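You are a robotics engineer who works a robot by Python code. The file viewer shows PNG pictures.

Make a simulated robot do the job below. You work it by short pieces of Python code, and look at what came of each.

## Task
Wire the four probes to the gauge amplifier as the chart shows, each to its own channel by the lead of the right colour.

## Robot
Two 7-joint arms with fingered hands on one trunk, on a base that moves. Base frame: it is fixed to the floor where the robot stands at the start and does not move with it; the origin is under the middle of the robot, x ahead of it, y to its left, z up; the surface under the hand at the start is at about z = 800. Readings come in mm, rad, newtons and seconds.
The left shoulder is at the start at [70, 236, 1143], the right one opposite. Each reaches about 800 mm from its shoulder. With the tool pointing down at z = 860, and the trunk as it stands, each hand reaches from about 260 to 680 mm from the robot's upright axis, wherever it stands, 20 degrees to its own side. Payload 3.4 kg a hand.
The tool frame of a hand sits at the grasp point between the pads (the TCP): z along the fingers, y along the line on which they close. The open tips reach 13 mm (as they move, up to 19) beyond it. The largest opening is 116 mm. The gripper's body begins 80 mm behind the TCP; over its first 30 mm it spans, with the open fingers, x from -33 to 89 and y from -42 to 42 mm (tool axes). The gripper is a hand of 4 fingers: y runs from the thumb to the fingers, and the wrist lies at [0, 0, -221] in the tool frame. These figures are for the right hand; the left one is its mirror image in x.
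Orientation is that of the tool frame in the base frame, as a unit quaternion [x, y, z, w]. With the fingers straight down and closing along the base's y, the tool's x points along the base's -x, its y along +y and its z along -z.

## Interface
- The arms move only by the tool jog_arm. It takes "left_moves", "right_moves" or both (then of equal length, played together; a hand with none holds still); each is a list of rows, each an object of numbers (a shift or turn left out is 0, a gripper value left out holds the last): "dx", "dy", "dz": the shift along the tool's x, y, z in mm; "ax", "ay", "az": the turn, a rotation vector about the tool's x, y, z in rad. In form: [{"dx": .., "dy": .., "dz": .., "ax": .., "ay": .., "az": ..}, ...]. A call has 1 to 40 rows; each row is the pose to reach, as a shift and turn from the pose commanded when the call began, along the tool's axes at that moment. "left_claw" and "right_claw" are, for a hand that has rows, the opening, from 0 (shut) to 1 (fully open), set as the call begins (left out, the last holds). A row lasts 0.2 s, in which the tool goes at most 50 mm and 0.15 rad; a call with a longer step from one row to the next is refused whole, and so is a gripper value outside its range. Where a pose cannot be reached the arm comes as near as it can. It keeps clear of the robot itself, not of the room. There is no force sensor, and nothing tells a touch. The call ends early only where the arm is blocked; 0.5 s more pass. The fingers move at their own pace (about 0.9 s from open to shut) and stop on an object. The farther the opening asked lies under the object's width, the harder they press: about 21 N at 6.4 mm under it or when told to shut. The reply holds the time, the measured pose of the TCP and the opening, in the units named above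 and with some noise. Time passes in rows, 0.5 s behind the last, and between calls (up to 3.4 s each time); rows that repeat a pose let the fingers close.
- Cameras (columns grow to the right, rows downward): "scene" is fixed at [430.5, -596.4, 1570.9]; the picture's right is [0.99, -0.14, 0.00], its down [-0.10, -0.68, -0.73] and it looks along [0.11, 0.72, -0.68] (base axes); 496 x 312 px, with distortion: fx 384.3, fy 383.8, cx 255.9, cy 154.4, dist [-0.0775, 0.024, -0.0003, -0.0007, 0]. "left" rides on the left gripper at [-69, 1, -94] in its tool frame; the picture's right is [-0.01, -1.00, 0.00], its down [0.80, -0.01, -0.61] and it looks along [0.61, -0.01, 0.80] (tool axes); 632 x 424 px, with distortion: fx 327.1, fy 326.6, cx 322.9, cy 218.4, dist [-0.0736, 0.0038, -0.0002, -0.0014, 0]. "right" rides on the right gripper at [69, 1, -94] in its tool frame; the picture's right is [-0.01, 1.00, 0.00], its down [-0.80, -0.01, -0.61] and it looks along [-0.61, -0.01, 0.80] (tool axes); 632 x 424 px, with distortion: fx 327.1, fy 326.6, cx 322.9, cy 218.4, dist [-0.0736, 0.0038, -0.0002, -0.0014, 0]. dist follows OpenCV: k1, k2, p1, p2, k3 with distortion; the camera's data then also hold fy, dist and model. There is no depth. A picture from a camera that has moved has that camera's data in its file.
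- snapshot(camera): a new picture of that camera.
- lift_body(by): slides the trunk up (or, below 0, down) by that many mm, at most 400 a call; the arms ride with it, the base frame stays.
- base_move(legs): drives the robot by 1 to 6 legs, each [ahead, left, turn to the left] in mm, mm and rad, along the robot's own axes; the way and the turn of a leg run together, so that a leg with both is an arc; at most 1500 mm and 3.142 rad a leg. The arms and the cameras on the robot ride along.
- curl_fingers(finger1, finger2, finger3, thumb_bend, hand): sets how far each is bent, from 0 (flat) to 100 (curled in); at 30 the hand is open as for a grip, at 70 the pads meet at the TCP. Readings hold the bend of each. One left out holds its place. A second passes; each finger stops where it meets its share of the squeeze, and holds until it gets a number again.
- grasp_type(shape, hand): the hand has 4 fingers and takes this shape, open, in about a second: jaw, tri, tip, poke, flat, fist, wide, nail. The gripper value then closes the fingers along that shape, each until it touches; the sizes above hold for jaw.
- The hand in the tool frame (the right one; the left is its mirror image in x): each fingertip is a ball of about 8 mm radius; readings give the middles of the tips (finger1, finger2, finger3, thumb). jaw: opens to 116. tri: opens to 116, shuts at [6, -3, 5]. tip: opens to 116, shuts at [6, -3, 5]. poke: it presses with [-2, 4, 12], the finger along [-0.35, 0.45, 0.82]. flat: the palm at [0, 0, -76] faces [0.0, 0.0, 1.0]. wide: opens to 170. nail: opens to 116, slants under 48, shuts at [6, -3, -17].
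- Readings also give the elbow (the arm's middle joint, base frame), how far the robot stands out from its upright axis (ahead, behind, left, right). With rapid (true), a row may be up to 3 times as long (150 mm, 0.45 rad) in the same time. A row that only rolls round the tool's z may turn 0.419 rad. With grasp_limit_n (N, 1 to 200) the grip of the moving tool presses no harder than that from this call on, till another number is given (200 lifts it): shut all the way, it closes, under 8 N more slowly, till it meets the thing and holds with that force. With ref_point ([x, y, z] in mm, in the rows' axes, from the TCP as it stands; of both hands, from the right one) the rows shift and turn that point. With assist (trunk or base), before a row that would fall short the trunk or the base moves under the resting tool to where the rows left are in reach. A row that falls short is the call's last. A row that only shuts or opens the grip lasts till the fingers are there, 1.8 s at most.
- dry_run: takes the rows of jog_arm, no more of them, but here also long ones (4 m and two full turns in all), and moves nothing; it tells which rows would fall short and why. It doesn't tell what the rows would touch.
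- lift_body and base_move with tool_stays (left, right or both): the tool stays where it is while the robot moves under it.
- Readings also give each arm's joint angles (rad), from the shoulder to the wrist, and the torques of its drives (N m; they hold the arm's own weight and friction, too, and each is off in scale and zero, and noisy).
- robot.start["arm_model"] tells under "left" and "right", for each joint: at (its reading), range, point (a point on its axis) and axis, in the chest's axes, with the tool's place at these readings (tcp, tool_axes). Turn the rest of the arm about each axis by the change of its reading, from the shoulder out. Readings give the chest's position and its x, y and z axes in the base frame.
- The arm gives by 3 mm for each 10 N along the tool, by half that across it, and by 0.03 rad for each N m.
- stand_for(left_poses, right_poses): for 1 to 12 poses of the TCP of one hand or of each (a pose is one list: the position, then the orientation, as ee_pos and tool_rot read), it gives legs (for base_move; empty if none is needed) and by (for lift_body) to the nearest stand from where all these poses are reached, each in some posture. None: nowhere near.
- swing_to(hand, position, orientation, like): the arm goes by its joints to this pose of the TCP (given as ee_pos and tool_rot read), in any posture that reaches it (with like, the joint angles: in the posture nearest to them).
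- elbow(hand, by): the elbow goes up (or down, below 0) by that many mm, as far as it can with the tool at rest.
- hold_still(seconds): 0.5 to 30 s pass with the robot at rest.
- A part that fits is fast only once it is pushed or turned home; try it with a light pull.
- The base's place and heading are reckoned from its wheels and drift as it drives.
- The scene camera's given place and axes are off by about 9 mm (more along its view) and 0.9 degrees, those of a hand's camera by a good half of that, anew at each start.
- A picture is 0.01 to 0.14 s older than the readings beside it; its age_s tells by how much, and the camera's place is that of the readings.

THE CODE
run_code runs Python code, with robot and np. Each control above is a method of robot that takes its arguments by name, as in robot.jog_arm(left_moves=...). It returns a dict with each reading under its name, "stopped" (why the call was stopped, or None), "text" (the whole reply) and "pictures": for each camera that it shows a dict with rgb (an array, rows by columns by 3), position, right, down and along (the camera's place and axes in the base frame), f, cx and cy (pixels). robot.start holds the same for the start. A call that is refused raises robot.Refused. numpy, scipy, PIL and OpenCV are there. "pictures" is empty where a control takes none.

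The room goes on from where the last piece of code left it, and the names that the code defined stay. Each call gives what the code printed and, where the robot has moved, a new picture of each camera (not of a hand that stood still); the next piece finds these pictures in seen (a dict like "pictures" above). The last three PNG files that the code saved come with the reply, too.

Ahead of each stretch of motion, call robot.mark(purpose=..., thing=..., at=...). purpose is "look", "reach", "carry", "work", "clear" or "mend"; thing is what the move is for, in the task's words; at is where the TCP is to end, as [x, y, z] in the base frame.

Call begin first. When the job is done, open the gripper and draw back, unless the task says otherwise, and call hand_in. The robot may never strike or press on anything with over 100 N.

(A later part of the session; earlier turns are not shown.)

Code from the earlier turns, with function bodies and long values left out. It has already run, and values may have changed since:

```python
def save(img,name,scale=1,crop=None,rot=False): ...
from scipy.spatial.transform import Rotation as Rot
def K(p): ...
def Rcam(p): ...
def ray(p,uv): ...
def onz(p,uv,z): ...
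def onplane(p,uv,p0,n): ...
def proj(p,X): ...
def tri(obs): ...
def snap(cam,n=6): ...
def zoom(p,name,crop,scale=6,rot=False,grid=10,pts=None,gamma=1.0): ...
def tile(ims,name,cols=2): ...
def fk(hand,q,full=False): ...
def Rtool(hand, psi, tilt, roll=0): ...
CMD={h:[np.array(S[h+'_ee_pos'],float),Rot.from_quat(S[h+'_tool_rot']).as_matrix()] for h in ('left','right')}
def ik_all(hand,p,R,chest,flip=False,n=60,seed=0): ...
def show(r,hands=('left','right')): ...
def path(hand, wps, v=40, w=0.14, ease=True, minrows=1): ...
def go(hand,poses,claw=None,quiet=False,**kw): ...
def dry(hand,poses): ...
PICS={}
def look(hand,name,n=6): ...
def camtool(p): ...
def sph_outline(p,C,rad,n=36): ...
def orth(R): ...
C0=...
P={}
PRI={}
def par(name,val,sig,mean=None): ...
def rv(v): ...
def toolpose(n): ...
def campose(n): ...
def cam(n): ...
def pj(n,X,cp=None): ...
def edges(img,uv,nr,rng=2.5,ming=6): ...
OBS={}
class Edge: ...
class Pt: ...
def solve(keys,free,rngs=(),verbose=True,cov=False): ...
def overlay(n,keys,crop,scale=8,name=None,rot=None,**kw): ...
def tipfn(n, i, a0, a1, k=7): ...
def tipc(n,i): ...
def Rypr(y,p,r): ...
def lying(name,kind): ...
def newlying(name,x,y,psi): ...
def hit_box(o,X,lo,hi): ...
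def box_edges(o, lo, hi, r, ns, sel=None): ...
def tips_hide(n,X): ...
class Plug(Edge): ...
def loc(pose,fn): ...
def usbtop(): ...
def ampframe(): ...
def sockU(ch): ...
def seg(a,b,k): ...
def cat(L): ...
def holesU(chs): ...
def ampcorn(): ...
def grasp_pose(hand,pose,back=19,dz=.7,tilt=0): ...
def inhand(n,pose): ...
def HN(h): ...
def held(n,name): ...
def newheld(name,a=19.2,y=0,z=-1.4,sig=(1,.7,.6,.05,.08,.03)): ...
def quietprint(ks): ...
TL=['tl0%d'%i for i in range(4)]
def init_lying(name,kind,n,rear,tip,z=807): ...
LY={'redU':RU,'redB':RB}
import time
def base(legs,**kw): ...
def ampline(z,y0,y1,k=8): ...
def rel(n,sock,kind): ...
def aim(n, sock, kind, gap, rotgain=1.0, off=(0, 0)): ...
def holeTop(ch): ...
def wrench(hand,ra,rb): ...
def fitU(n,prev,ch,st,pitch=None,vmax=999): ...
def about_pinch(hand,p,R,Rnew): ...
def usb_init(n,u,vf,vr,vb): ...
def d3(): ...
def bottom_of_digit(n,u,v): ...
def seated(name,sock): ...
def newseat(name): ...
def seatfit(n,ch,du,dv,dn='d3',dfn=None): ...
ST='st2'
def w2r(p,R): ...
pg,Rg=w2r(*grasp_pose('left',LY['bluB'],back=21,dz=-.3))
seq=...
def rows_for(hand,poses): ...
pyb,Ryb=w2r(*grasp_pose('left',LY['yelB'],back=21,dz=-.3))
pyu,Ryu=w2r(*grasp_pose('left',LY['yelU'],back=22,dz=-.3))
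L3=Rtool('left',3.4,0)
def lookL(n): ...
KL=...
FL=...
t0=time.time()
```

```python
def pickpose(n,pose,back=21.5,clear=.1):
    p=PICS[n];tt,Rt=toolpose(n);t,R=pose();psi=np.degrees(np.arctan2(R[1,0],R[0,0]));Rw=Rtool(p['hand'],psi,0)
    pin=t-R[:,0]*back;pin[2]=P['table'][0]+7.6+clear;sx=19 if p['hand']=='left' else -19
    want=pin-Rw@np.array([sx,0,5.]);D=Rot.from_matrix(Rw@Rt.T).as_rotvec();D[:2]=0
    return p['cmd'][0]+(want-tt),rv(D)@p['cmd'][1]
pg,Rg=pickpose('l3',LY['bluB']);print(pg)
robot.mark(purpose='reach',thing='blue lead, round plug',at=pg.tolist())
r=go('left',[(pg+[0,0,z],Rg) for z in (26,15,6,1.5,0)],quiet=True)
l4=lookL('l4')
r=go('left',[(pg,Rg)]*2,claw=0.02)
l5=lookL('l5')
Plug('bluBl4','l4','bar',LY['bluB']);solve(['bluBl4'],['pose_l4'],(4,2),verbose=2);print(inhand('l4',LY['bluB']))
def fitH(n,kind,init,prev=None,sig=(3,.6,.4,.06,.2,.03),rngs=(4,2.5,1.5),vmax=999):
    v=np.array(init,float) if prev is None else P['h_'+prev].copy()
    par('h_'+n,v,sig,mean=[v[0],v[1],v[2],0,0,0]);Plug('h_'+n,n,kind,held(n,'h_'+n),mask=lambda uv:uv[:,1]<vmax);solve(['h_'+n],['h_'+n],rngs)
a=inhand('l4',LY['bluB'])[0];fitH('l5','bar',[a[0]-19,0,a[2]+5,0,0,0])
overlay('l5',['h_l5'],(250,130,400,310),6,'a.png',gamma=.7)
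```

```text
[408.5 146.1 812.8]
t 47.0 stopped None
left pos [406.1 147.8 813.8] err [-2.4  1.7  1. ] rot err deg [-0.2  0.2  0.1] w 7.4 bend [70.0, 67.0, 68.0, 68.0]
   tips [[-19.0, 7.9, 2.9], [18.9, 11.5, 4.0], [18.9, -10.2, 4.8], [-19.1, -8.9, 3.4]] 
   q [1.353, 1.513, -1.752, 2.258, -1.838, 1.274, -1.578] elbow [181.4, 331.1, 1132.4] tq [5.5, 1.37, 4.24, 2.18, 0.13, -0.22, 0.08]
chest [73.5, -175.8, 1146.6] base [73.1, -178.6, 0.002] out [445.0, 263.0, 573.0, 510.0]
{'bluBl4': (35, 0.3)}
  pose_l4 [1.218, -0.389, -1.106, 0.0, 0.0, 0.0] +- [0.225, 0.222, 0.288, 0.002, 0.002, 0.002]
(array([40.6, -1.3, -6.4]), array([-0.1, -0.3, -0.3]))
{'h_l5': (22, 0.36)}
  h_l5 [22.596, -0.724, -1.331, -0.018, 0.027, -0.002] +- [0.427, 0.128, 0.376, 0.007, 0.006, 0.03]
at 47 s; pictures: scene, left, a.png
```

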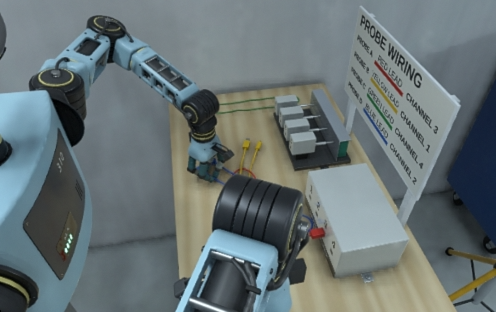

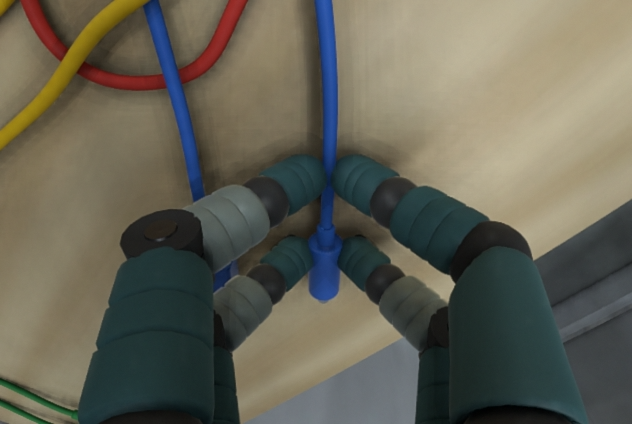

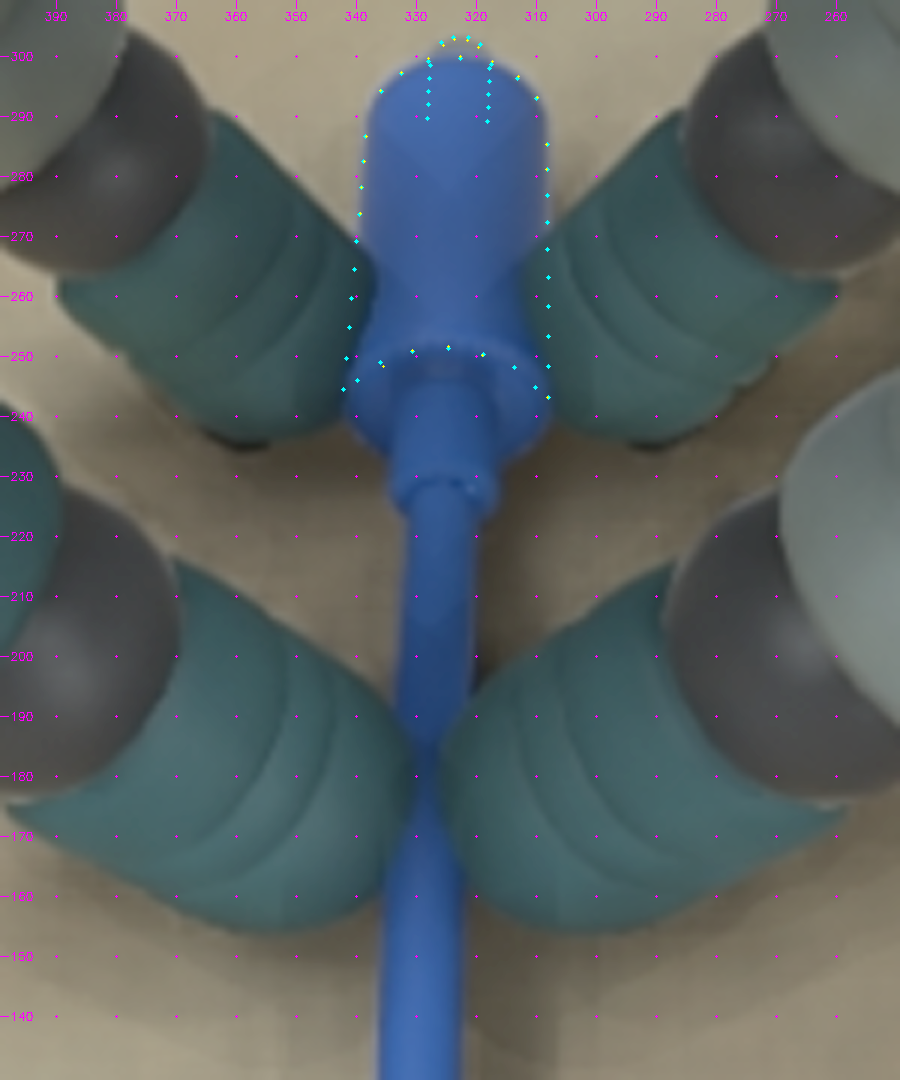

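```python
def chain(hand,first,wps,**kw):
    sv=CMD[hand];CMD[hand]=[np.array(first[-1][0],float),first[-1][1]];ps=list(first)+path(hand,wps,**kw);CMD[hand]=sv;return ps
def smooth(ps,hand,k=2):
    P_=np.array([CMD[hand][0]]+[p for p,R in ps])
    for _ in range(k): P_[3:-1]=.25*P_[2:-2]+.5*P_[3:-1]+.25*P_[4:]
    return [(p,R) for p,(q,R) in zip(P_[1:],ps)]
L3=Rtool('left',3.6,0)
robot.mark(purpose='carry',thing='blue lead, round plug to probe D',at=[603,184,855])
ps=chain('left',[(pg+[0,0,5],Rg),(pg+[0,0,16],Rg)],[([425,140,880],Rtool('left',160,0)),([455,132,912],Rtool('left',225,0)),([490,148,912],Rtool('left',295,0)),([535,178,868],L3)],v=25,w=.145)
ps=smooth(ps,'left');print(len(ps))
r=go('left',ps)
l6=lookL('l6');fitH('l6','bar',None,'l5')
overlay('l6',['h_l6'],(150,130,500,424),4,'a.png',gamma=.8,grid=20)
```

```text
32
t 54.1 stopped None
left pos [533.  180.9 869.2] err [-2.   2.9  1.2] rot err deg [-0.1  0.1  0.1] w 6.9 bend [70.0, 67.0, 68.0, 68.0]
   tips [[-19.0, 7.9, 2.9], [19.8, 12.3, 4.4], [18.9, -10.2, 4.8], [-18.1, -9.0, 2.9]] 
   q [1.456, 1.232, -1.609, 1.763, -1.635, 1.433, 2.168] elbow [257.7, 307.3, 1134.4] tq [9.43, 0.49, 5.76, 1.03, 0.07, -0.14, 0.11]
chest [74.0, -176.5, 1149.8] base [73.1, -178.6, 0.002] out [511.0, 263.0, 548.0, 510.0]
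{'h_l6': (22, 0.54)}
  h_l6 [21.643, -1.048, -1.197, 0.006, 0.074, -0.001] +- [0.472, 0.105, 0.376, 0.006, 0.006, 0.03]
at 54 s; pictures: scene, left, a.png
```

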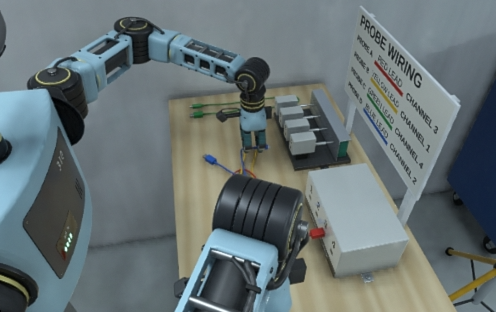

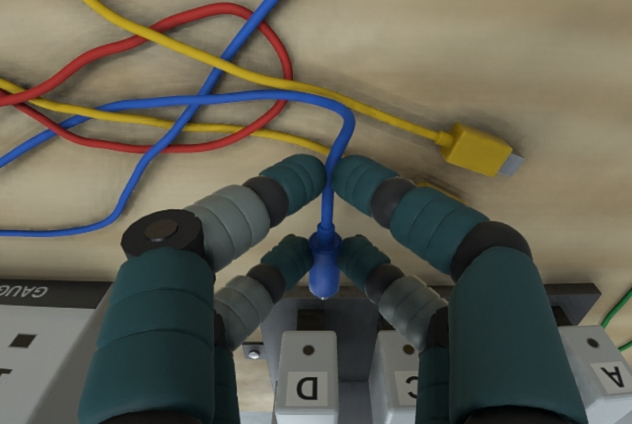

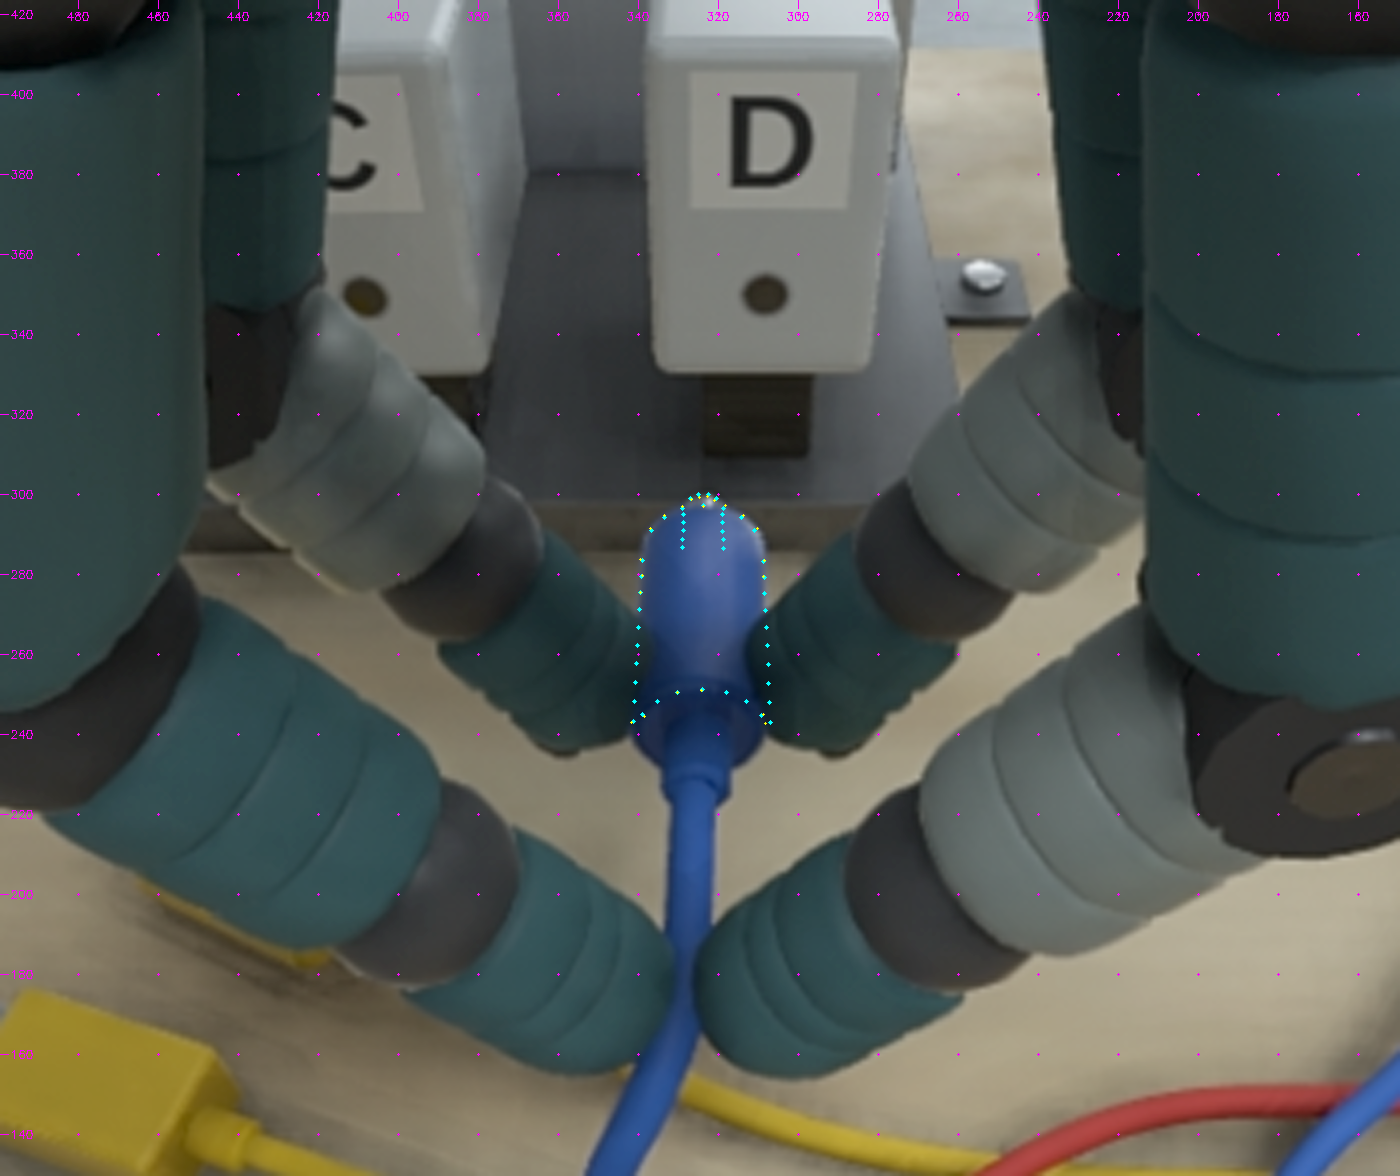

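```python
par('prb',[638,278,848,np.radians(3.4)],[20,20,20,.05]);par('prbd',[62.5,7.2],[2,1]);par('lab',[13,12.5,36.5,-13.5],[3,3,4,4]) # label half width, bottom, top; body bottom
IDX={'A':1.5,'B':.5,'C':-.5,'D':-1.5}
def sockB(k): a=P['prb'];R=Rypr(a[3],0,0);return a[:3]+R@np.array([0,IDX[k]*P['prbd'][0],0]),R
def holesB(ks,a0=0,a1=337.5,k=16):
    def fn(o):
        an=np.radians(np.linspace(a0,a1,k));X=[];T=[]
        for q in ks:
            s,R=sockB(q);X.append(s+P['prbd'][1]/2*np.c_[0*an,np.cos(an),np.sin(an)]@R.T);T.append(np.c_[0*an,-np.sin(an),np.cos(an)]@R.T)
        return np.vstack(X),np.vstack(T)
    return fn
def labelB(q,top=True):
    def fn(o):
        s,R=sockB(q);w,b,t,bb=P['lab'];L=[seg([0,-w*.85,b],[0,w*.85,b],8),seg([0,-w,b+1.5],[0,-w,t-1.5],8),seg([0,w,b+1.5],[0,w,t-1.5],8)]+([seg([0,-w*.85,t],[0,w*.85,t],8)] if top else [])
        X,T=cat(L);return s+X@R.T,T@R.T
    return fn
sb=lambda ks:(lambda:np.array([sockB(k)[0] for k in ks]))
Pt('b1','l6',sb('DCA'),[(308.3,350),(408.3,349.2),(594,342.5)],.7);Pt('b2','r0',sb('BC'),[(615.5,207),(577,209)],.7);Pt('b3','r14',sb('D'),[(597.3,235.3)],.7)
Pt('b4','l6',lambda:(lambda s,R:s+np.array([[0,P['lab'][0],P['lab'][1]],[0,-P['lab'][0],P['lab'][1]],[0,P['lab'][0],P['lab'][2]],[0,-P['lab'][0],P['lab'][2]]])@R.T)(*sockB('D')),[(327,371.5),(287.3,371.5),(327.5,405.3),(285.5,405.3)],.7)
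solve(['b1','b2','b3','b4'],['prb','prbd','lab'],verbose=False)
Edge('hb_l6','l6',holesB('DCA'));Edge('hb_r0','r0',holesB('BC'));Edge('hb_r14','r14',holesB('D'));Edge('lab_l6','l6',labelB('D'));Edge('hole_l6','l6',holesU([1]))
KP=['hb_l6','hb_r0','hb_r14','lab_l6','hole_l6','hole_r0','hole_r4','hole_r5','hole_r14','hole_r15','bluBl3','bluBl1','bluBl2','bluUl1','bluUl2','redBl2','redBr15','redBr14','redBl1']
solve(KP,['prb','prbd','lab','amp','ampd','st1','st2','bluB2','bluU2','redB2']+['pose_'+n for n in ('l6','r0','r4','r5','r14','r15','l1','l2','l3')],(2.5,1.5))
print({k:sockB(k)[0] for k in 'ABCD'});rel('l6',sockB('D'),'bar')
tile([overlay('l6',['hb_l6','lab_l6'],(270,320,425,424),6,gamma=.8),overlay('l6',['hb_l6'],(560,310,632,424),6,gamma=.8),overlay('l6',['h_l6'],(295,215,355,310),8,gamma=.6,grid=5),overlay('l6',['hole_l6'],(0,310,70,400),6,gamma=.8)],'a.png')
```

```text
{'hb_l6': (48, 0.08), 'hb_r0': (31, 0.38), 'hb_r14': (16, 0.12), 'lab_l6': (32, 0.06), 'hole_l6': (4, 0.14), 'hole_r0': (48, 0.09), 'hole_r4': (24, 0.11), 'hole_r5': (12, 0.13), 'hole_r14': (24, 0.07), 'hole_r15': (12, 0.12), 'bluBl3': (39, 0.26), 'bluBl1': (45, 0.41), 'bluBl2': (42, 0.21), 'bluUl1': (68, 0.41), 'bluUl2': (67, 0.2), 'redBl2': (44, 0.38), 'redBr15': (48, 0.3), 'redBr14': (48, 0.69), 'redBl1': (39, 0.28)}
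  prb [633.801, 270.428, 854.126, 0.066] +- [1.268, 1.268, 0.839, 0.004]
  prbd [61.171, 6.708] +- [0.384, 0.099]
  lab [11.2, 13.849, 33.119, -13.5] +- [0.096, 0.166, 0.239, 4.0]
  amp [654.382, -82.247, 856.146, 0.061] +- [0.989, 0.529, 0.648, 0.003]
  ampd [52.158, 13.442, 9.297, 115.0, 50.0, 150.0] +- [0.165, 0.154, 0.139, 5.0, 10.0, 10.0]
  st1 [0.523, 0.707, 0.545, -0.001, 0.0, -0.003] +- [1.005, 0.721, 0.403, 0.002, 0.002, 0.003]
  st2 [-1.91, 0.835, 0.283, -0.001, -0.001, -0.001] +- [0.899, 0.793, 0.342, 0.002, 0.002, 0.003]
  bluB2 [378.214, 178.159, 2.349, 0.012, -0.003, -0.0] +- [1.01, 0.905, 0.006, 0.098, 0.006, 0.004]
  bluU2 [406.588, 218.804, 2.279, -0.007, 0.0, 0.001] +- [1.078, 0.871, 0.007, 0.099, 0.007, 0.004]
  redB2 [415.47, -149.142, -1.935, -0.018, 0.012, 0.0] +- [0.913, 0.8, 0.005, 0.099, 0.006, 0.004]
{'A': array([627.7, 362. , 854.1]), 'B': array([631.8, 300.9, 854.1]), 'C': array([635.8, 239.9, 854.1]), 'D': array([639.9, 178.9, 854.1])}
tip in socket axes [-59.15, 9.08, 7.19] shoulder [-67.83, 9.06, 7.84] yaw,pitch,roll [ 0.1  4.3 -0.2]
at 54 s; pictures: a.png
```

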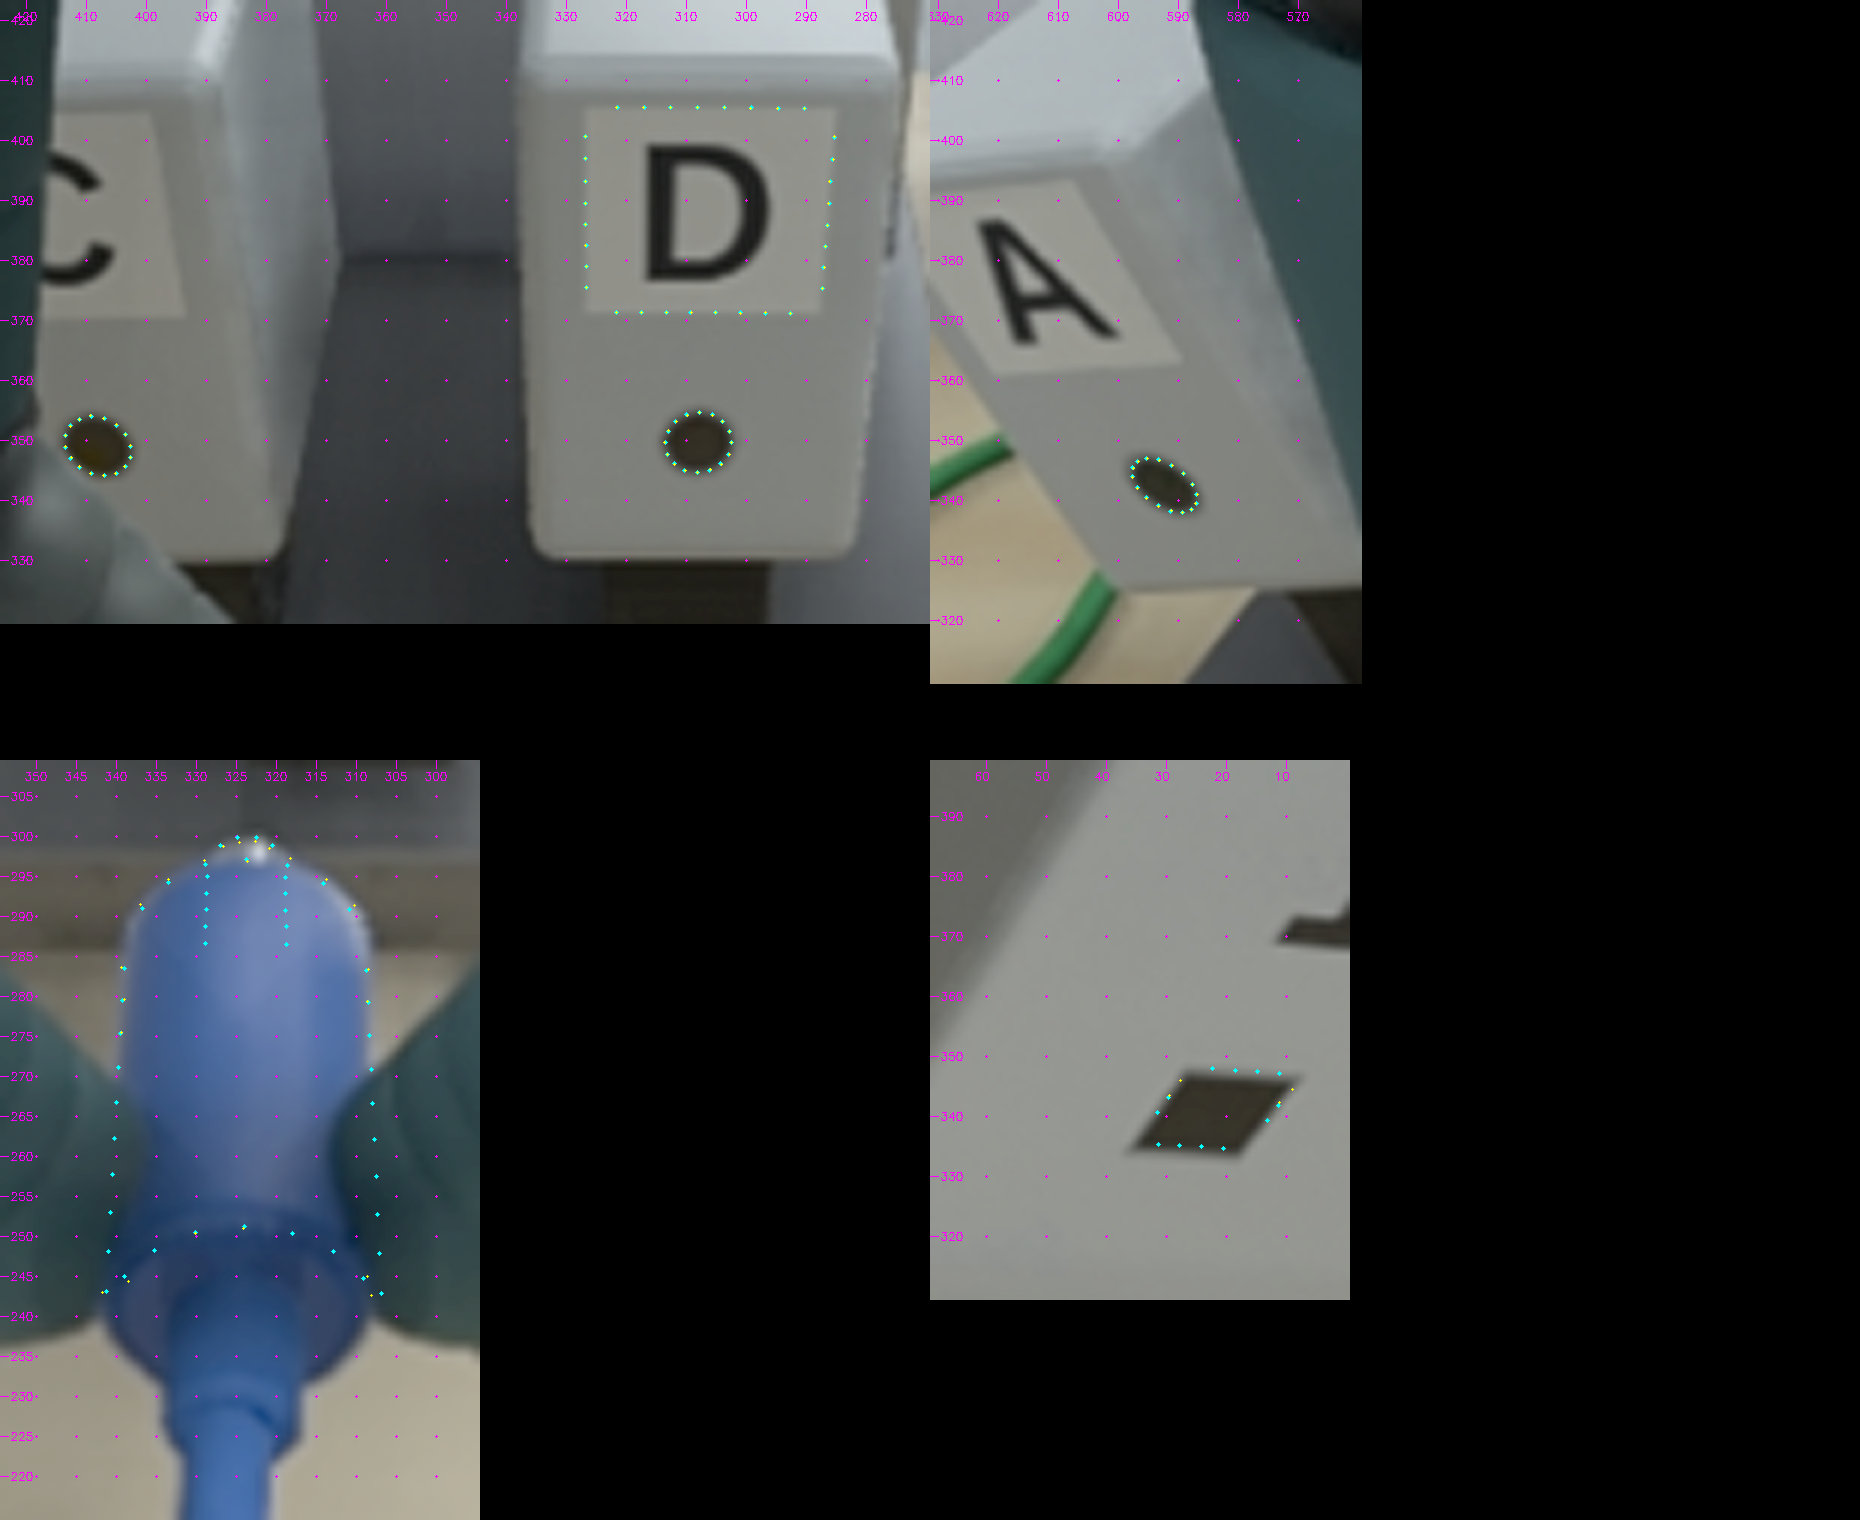

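```python
par('relief',[8,7.2],[1.5,.6])
_local=Plug.local
def local2(s,o,fresh=False):
    X,T=_local(s,o,fresh)
    if not getattr(s,'more',False): return X,T
    rl,rd=P['relief'];L=P['bar'][0] if s.kind=='bar' else P['usb'][0];q=np.hypot(o[1],o[2]);a0=np.arctan2(o[2],o[1]);XX=[];TT=[]
    def arc(x,R,an): XX.append(np.c_[np.full(len(an),x),R*np.cos(an),R*np.sin(an)]);TT.append(np.c_[0*an,-np.sin(an),np.cos(an)])
    if s.kind=='bar':
        c=.29*P['bar'][4]
        for sg in (-1,1): arc(-L+c,P['bar'][1]/2-c,a0+sg*np.radians(np.linspace(108,138,4)))
    arc(-L-rl+.15,rd/2-.15,a0+np.radians(np.linspace(-40,40,5)))
    for sg in (-1,1):
        an=a0+sg*np.arccos(rd/2/q);XX.append(np.c_[np.linspace(-L-rl+.7,-L-rl+2.2,2),np.full(2,rd/2*np.cos(an)),np.full(2,rd/2*np.sin(an))]);TT.append(np.tile([1.,0,0],(2,1)))
    XX=np.vstack(XX);TT=np.vstack(TT)
    if fresh: s.vis=np.r_[s.vis,np.ones(len(XX),bool)]
    return np.vstack([X,XX]),np.vstack([T,TT])
Plug.local=local2
def tips_hide(n,X):
    o=campose(n)[0];t,R=toolpose(n);hid=np.zeros(len(X),bool);d=X-o;L=np.linalg.norm(d,axis=1);d=d/L[:,None]
    for tp in PICS[n]['tips']:
        sl=np.interp(abs(tp[1]),[8,27,66],[.62,.5,.1])
        for s in np.arange(0,45,3.):
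            C=t+R@(tp+s*np.array([0,np.sign(tp[1])*sl,-np.sqrt(1-sl*sl)]));a=d@(C-o);dist=np.linalg.norm((C-o)-a[:,None]*d,axis=1);rad=8+s*.06
            hid|=(dist<rad)&(a-np.sqrt(np.maximum(rad**2-dist**2,0))<L+.5)
    return hid
for k in ('bluBl3','bluBl4','redBr1','redUr2','redUr1'): OBS[k].more=True
PRI['bar'][0][3]=5.3;PRI['bar'][1][3]=.2
solve(['bluBl3','bluBl4','redBr1','redUr2','redUr1'],['relief','bar','pose_l3','pose_l4','redB'],(2.5,1.5))
def fitH(n,kind,init=None,prev=None,sig=(3,.8,.4,.06,.2,.03),rngs=(4,2.5,1.5),vmax=999,z=None):
    v=np.array(init,float) if prev is None else P['h_'+prev].copy()
    par('h_'+n,v,sig,mean=[v[0],v[1],v[2] if z is None else z,0,0,0]);o=Plug('h_'+n,n,kind,held(n,'h_'+n),mask=lambda uv:uv[:,1]<vmax);o.more=True;solve(['h_'+n],['h_'+n],rngs)
print(inhand('l4',LY['bluB']))
fitH('l5','bar',prev='l5',rngs=(2,1.5));fitH('l6','bar',prev='l6',rngs=(2,1.5),z=P['h_l5'][2])
tile([overlay(n,[k],(295,215,355,310),9,gamma=.6,grid=5) for n,k in (('l4','bluBl4'),('l5','h_l5'),('l6','h_l6'))],'a.png',3)
```

```text
{'bluBl3': (57, 0.45), 'bluBl4': (53, 0.45), 'redBr1': (45, 0.38), 'redUr2': (60, 0.2), 'redUr1': (61, 0.25)}
  relief [8.229, 6.717] +- [0.095, 0.107]
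  bar [30.232, 13.757, 7.793, 5.116, 1.535] +- [0.157, 0.056, 0.204, 0.173, 0.144]
  redB [422.951, -138.737, -1.755, 0.014, -0.011, 0.0] +- [0.109, 0.263, 0.004, 0.099, 0.007, 0.004]
(array([40.9, -1.3, -6.2]), array([-0.1, -0.3, -0.3]))
{'h_l5': (38, 0.52)}
  h_l5 [23.011, -0.814, -1.287, -0.015, 0.018, -0.0] +- [0.328, 0.067, 0.333, 0.004, 0.006, 0.03]
{'h_l6': (36, 0.54)}
  h_l6 [22.556, -0.788, -1.733, -0.012, 0.031, 0.001] +- [0.335, 0.074, 0.332, 0.004, 0.007, 0.03]
at 54 s; pictures: a.png
```

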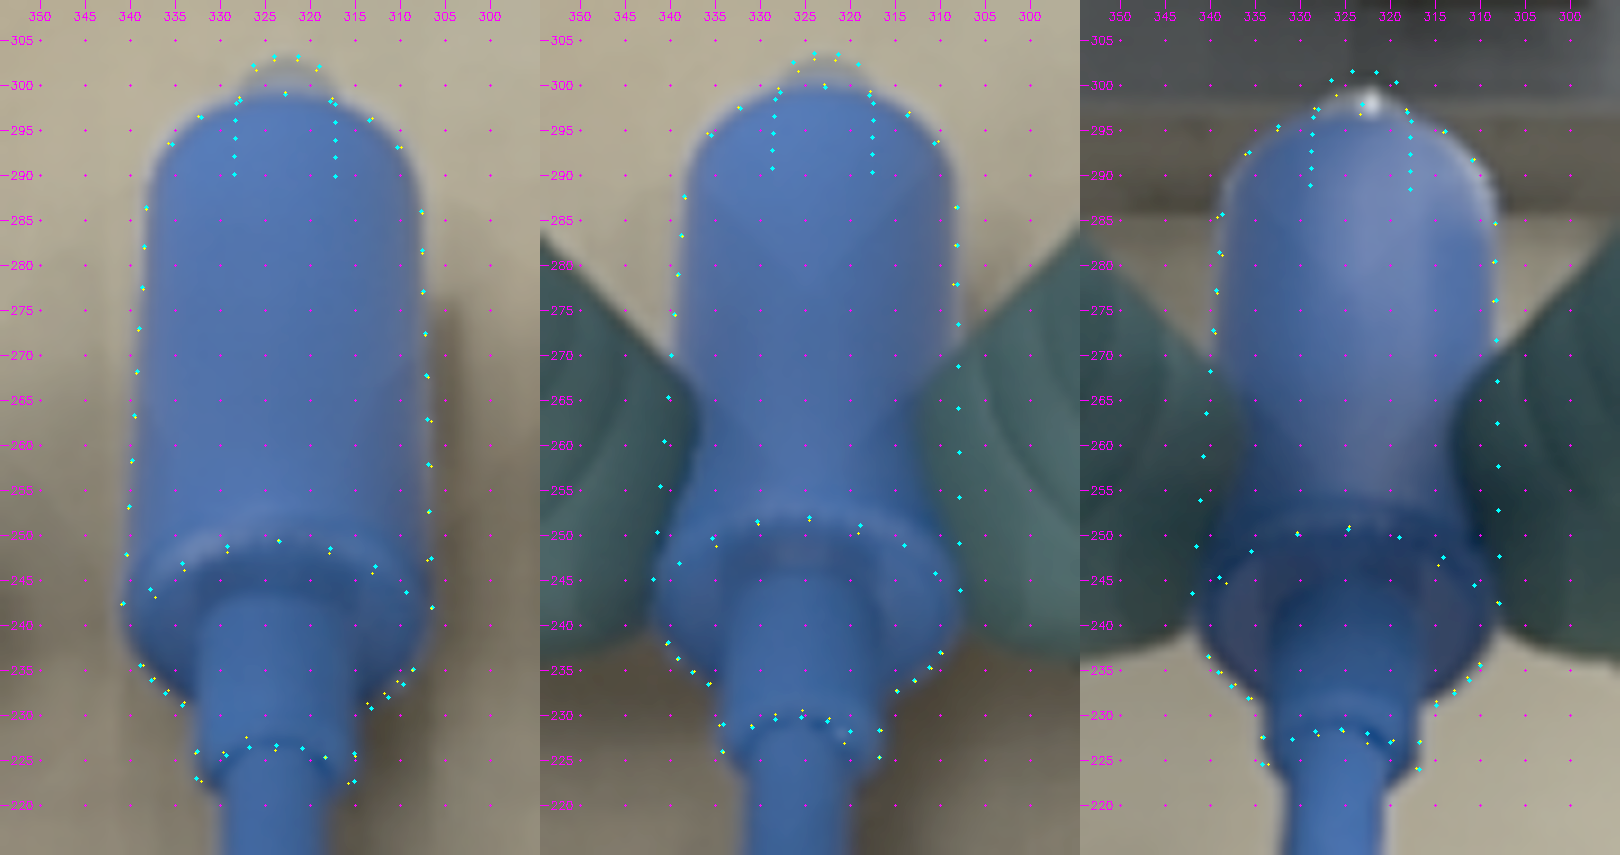

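```python
P['h_l6'][4]=.042;P['h_l6'][2]=-1.55;P['h_l6'][0]=22.3
p,R=aim('l6',sockB('D'),'bar',10);exB=sockB('D')[1][:,0]
robot.mark(purpose='carry',thing='blue lead, round plug to probe D',at=p.tolist())
r=go('left',path('left',[(p-exB*12,R),(p,R)],v=14))
l7=lookL('l7');fitH('l7','bar',prev='l6',rngs=(2,1.5))
Edge('hb_l7','l7',holesB('D',-20,200,12));Edge('lab_l7','l7',labelB('D'))
solve(['hb_l7','lab_l7'],['pose_l7'],(4,2),verbose=2)
KP2=['hb_l6','hb_r0','hb_r14','lab_l6','hb_l7','lab_l7']
solve(KP2,['prb','prbd','lab','pose_l6','pose_l7','pose_r0','pose_r14'],(1.5,),verbose=2)
rel('l7',sockB('D'),'bar')
overlay('l7',['h_l7','hb_l7','lab_l7'],(280,210,370,380),7,'a.png',gamma=.7)
```

```text
t 55.7 stopped None
left pos [581.9 173.5 858. ] err [-2.6  1.8 -0.1] rot err deg [-0.1  0.4  0.1] w 6.9 bend [70.0, 67.0, 68.0, 68.0]
   tips [[-19.0, 7.9, 2.9], [19.8, 12.3, 4.4], [18.9, -10.2, 4.8], [-18.1, -9.0, 2.9]] 
   q [1.489, 1.079, -1.663, 1.564, -1.63, 1.372, 2.145] elbow [293.0, 287.1, 1132.1] tq [11.88, 0.69, 5.95, 1.48, 0.06, -0.15, 0.13]
chest [74.7, -175.8, 1146.9] base [73.1, -178.6, 0.002] out [554.0, 263.0, 528.0, 510.0]
{'h_l7': (32, 0.5)}
  h_l7 [22.667, -0.742, -1.808, -0.008, 0.049, 0.0] +- [0.35, 0.076, 0.34, 0.004, 0.007, 0.03]
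{'hb_l7': (6, 1.25), 'lab_l7': (24, 0.32)}
  pose_l7 [0.493, 0.658, -0.205, 0.001, 0.001, 0.001] +- [0.376, 0.16, 0.209, 0.002, 0.002, 0.002]
{'hb_l6': (48, 0.08), 'hb_r0': (32, 0.38), 'hb_r14': (16, 0.11), 'lab_l6': (32, 0.16), 'hb_l7': (5, 1.15), 'lab_l7': (24, 0.18)}
  prb [633.863, 270.034, 853.964, 0.067] +- [1.069, 0.827, 0.783, 0.003]
  prbd [61.167, 6.701] +- [0.414, 0.098]
  lab [11.322, 13.84, 33.106, -13.5] +- [0.093, 0.169, 0.251, 4.0]
  pose_l6 [-0.057, -0.252, 0.227, 0.0, -0.001, -0.001] +- [0.445, 0.383, 0.382, 0.002, 0.002, 0.002]
  pose_l7 [0.166, 0.254, -0.191, 0.001, 0.001, 0.0] +- [0.438, 0.369, 0.379, 0.002, 0.002, 0.002]
  pose_r0 [-0.123, 0.021, -0.031, 0.0, 0.001, 0.001] +- [0.477, 0.482, 0.48, 0.001, 0.002, 0.002]
  pose_r14 [0.017, -0.018, -0.009, -0.0, -0.0, -0.0] +- [0.48, 0.488, 0.477, 0.002, 0.002, 0.002]
tip in socket axes [-10.28, -0.36, -2.38] shoulder [-18.07, -0.39, -2.28] yaw,pitch,roll [ 0.2  0.7 -0.1]
at 56 s; pictures: scene, left, a.png
```

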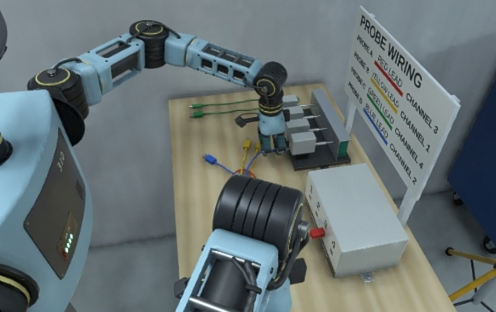

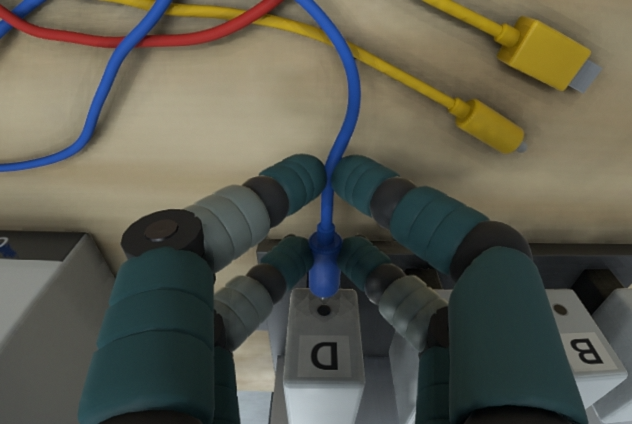

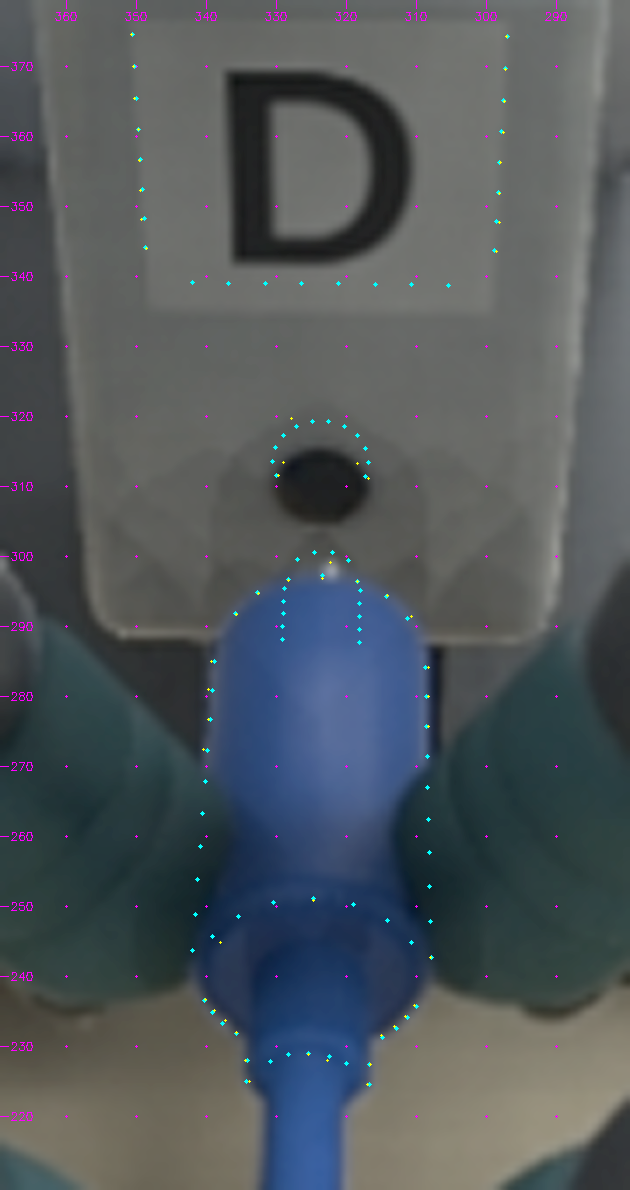

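```python
Pt('bq7','l7',sb('D'),[(323.4,310.1)],.2);solve(['bq7'],['pose_l7'],verbose=False)
solve(['hb_l7','lab_l7'],['pose_l7'],(2,1.5),verbose=2)
solve(KP2,['prb','prbd','lab','pose_l6','pose_l7','pose_r0','pose_r14'],(1.5,),verbose=2)
rel('l7',sockB('D'),'bar')
def fkpos(n):
    r=PICS[n]['r'];h=PICS[n]['hand'];pos,R=fk(h,np.array(r[h+'_joint angles']));C=np.array(r['chest axes']).T
    return np.array(r['chest position'])+C@pos
for n in ('l3','l4','l5','l6','l7'):
    p=PICS[n];print(n,'ee-cmd',p['ee']-p['cmd'][0],'fk-cmd',fkpos(n)-p['cmd'][0],'camdata-cmd',np.array(p['position'])-p['Ree']@C0['left'][0]-p['cmd'][0],'fit-cmd',p['ee']+P['pose_'+n][:3]-p['cmd'][0],p['r']['chest position'],p['r']['chest axes'][2],p['r']['trunk travel left (down, up)'])
for n in ('r4','r5','r6','r7','r8','r9','r10'):
    p=PICS[n];print(n,'ee-cmd',p['ee']-p['cmd'][0],'fk-cmd',fkpos(n)-p['cmd'][0],'camdata-cmd',np.array(p['position'])-p['Ree']@C0['right'][0]-p['cmd'][0],'fit-cmd',p['ee']+P['pose_'+n][:3]-p['cmd'][0],p['r']['chest position'],p['r']['chest axes'][2],p['r']['trunk travel left (down, up)'])
overlay('l7',['h_l7','hb_l7','lab_l7'],(280,270,370,390),8,'a.png',gamma=.7)
```

```text
{'hb_l7': (12, 0.22), 'lab_l7': (31, 0.22)}
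  pose_l7 [1.285, 0.362, 0.929, 0.001, -0.003, 0.0] +- [0.323, 0.152, 0.205, 0.002, 0.002, 0.002]
{'hb_l6': (48, 0.09), 'hb_r0': (32, 0.4), 'hb_r14': (16, 0.11), 'lab_l6': (32, 0.13), 'hb_l7': (12, 0.13), 'lab_l7': (31, 0.14)}
  prb [633.186, 269.873, 853.426, 0.066] +- [1.049, 0.822, 0.785, 0.003]
  prbd [61.104, 6.672] +- [0.412, 0.091]
  lab [11.25, 13.834, 33.235, -13.5] +- [0.091, 0.14, 0.247, 4.0]
  pose_l6 [-0.505, -0.303, -0.187, -0.0, 0.001, -0.001] +- [0.435, 0.382, 0.38, 0.002, 0.002, 0.002]
  pose_l7 [0.807, 0.317, 0.393, 0.001, -0.001, 0.0] +- [0.418, 0.368, 0.378, 0.002, 0.002, 0.002]
  pose_r0 [-0.21, 0.014, -0.113, -0.0, 0.002, 0.002] +- [0.477, 0.482, 0.48, 0.001, 0.002, 0.002]
  pose_r14 [-0.089, -0.022, -0.097, -0.001, 0.001, 0.001] +- [0.479, 0.488, 0.477, 0.002, 0.002, 0.002]
tip in socket axes [-8.89, -0.33, -1.17] shoulder [-16.69, -0.36, -1.08] yaw,pitch,roll [ 0.3  0.6 -0.1]
l3 ee-cmd [-0.1  2.7 -0.2] fk-cmd [-4.   2.5  1.4] camdata-cmd [-2.5  2.7 -0.8] fit-cmd [-0.   2.2 -0.5] [73.7, -175.6, 1146.6] [0.002, 0.0005, 1.0] [-655.0, 285.0]
l4 ee-cmd [-2.3  2.2  1.4] fk-cmd [-3.8  1.6  2.8] camdata-cmd [-2.6  2.8  1.4] fit-cmd [-0.7  1.2  0.2] [73.5, -175.8, 1146.7] [0.0018, 0.0003, 1.0] [-655.0, 285.0]
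l5 ee-cmd [-2.4  1.7  1. ] fk-cmd [-4.1  0.6  2.3] camdata-cmd [-2.6  2.3  0.9] fit-cmd [-2.4  1.7  1. ] [73.5, -175.8, 1146.6] [0.0018, 0.0003, 1.0] [-655.0, 285.0]
l6 ee-cmd [-2.   2.9  1.2] fk-cmd [-4.6  0.6  2.9] camdata-cmd [-2.3  4.2  0.8] fit-cmd [-2.5  2.6  1. ] [74.0, -176.5, 1149.8] [0.0025, 0.0005, 1.0] [-655.0, 285.0]
l7 ee-cmd [-2.6  1.8 -0.1] fk-cmd [-3.5  1.3  1.7] camdata-cmd [-2.7  3.3  0.2] fit-cmd [-1.8  2.1  0.3] [74.7, -175.8, 1146.9] [0.0027, 0.0004, 1.0] [-655.0, 285.0]
r4 ee-cmd [-0.5  0.5 -0.7] fk-cmd [-3.5  0.2 -0.2] camdata-cmd [-1.7  0.6  0.9] fit-cmd [-0.6  0.1 -1.1] [3.4, 0.5, 1145.3] [0.0032, 0.0004, 1.0] [-650.0, 290.0]
r5 ee-cmd [-0.4  0.6 -1.7] fk-cmd [-3.9 -0.4  0.8] camdata-cmd [-2.   0.5 -0.4] fit-cmd [-0.4  0.5 -1.6] [74.6, -0.7, 1146.2] [0.0031, 0.0004, 1.0] [-653.0, 287.0]
r6 ee-cmd [-1.4  1.5 -0.7] fk-cmd [-2.7  0.5  1.5] camdata-cmd [-1.7  2.1 -0.7] fit-cmd [-1.3  2.1 -0.6] [74.8, -0.6, 1146.2] [0.0032, 0.0005, 1.0] [-653.0, 287.0]
r7 ee-cmd [-3.5  2.5 -1.1] fk-cmd [-6.2  1.5 -0.7] camdata-cmd [-3.3  1.   1. ] fit-cmd [-3.7  1.9 -1.4] [73.5, 0.8, 1145.2] [0.002, 0.0004, 1.0] [-653.0, 287.0]
r8 ee-cmd [-4.1  0.4 -1.1] fk-cmd [-6.9  1.4 -0.6] camdata-cmd [-4.1 -0.4  0.4] fit-cmd [-4.2  0.7 -1.3] [73.3, 0.9, 1145.2] [0.0018, 0.0005, 1.0] [-653.0, 287.0]
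r9 ee-cmd [-5.5  2.  -2. ] fk-cmd [-7.   1.  -1.1] camdata-cmd [-4.3  1.7 -0.3] fit-cmd [-5.1  1.3 -1.5] [73.3, 0.7, 1145.2] [0.0018, 0.0004, 1.0] [-653.0, 287.0]
r10 ee-cmd [-2.2 -0.1 -0.8] fk-cmd [-4.1 -0.2  1.4] camdata-cmd [-3.2 -0.5 -0.2] fit-cmd [-2.2  0.1 -0.8] [75.2, 0.1, 1147.4] [0.0031, 0.0003, 1.0] [-653.0, 287.0]
at 56 s; pictures: a.png
```

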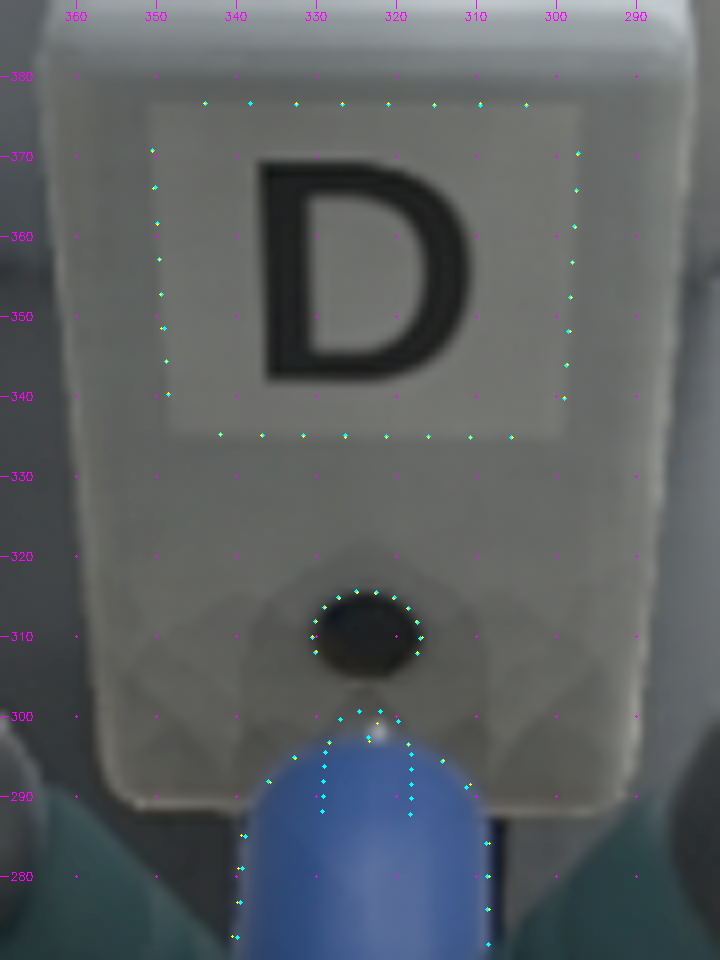

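```python
P['bar'][2]=8.8
robot.mark(purpose='work',thing='blue lead, round plug into probe D',at=aim('l7',sockB('D'),'bar',-9)[0].tolist())
r=go('left',[aim('l7',sockB('D'),'bar',g,off=(0,.3)) for g in (6,4,2,0,-1.5,-3,-4.5)])
P['bar'][2]=7.8
l8=lookL('l8');print('force',wrench('left',l7['r'],l8['r']))
def labfit(n,k,loose=True):
    # lock the picture's pose on the probe's label
    toolpose(n);o=Edge('lab_'+n,n,labelB(k));best=None
    for dx in (-3,0,3):
        P['pose_'+n]=np.zeros(6);P['pose_'+n][0]=dx;PRI['pose_'+n][1][:3]=[1.2,1,.7];solve(['lab_'+n],['pose_'+n],(3,1.5),verbose=False);sc=o.ok.sum()-np.minimum(o.res()**2,2).sum()
        if best is None or sc>best[0]: best=(sc,P['pose_'+n].copy())
    P['pose_'+n]=best[1];solve(['lab_'+n],['pose_'+n],(1.5,),verbose=2)
labfit('l8','D')
fitH('l8','bar',prev='l7',rngs=(3,2,1.5),vmax=298.5);rel('l8',sockB('D'),'bar');Edge('hb_l8','l8',holesB('D',-20,200,12))
overlay('l8',['h_l8','hb_l8','lab_l8'],(280,210,370,380),7,'a.png',gamma=.7)
```

```text
t 57.3 stopped None
left pos [591.9 174.4 860. ] err [-4.9  1.3  1. ] rot err deg [ 0.2  0.1 -0.1] w 6.9 bend [70.0, 67.0, 68.0, 68.0]
   tips [[-19.0, 7.9, 2.9], [19.8, 12.3, 4.4], [18.9, -10.2, 4.8], [-18.1, -9.0, 2.9]] 
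   q [1.487, 1.054, -1.658, 1.524, -1.635, 1.367, 2.121] elbow [301.7, 284.0, 1132.0] tq [13.95, -0.19, 7.6, -0.22, -0.8, -1.52, 0.09]
chest [71.9, -176.3, 1147.0] base [73.0, -178.6, 0.002] out [561.0, 263.0, 523.0, 510.0]
force [ 7.5  0.8 -0.2]
{'lab_l8': (28, 0.16)}
  pose_l8 [-0.436, 0.628, -0.037, -0.0, 0.0, 0.0] +- [0.463, 0.154, 0.267, 0.002, 0.002, 0.002]
{'h_l8': (32, 0.66)}
  h_l8 [21.819, -0.804, -1.497, -0.006, -0.014, -0.0] +- [0.314, 0.073, 0.346, 0.004, 0.008, 0.03]
tip in socket axes [-0.8, -0.07, 3.33] shoulder [-8.59, -0.06, 2.81] yaw,pitch,roll [-0.1 -3.9  0.2]
at 57 s; pictures: scene, left, a.png
```

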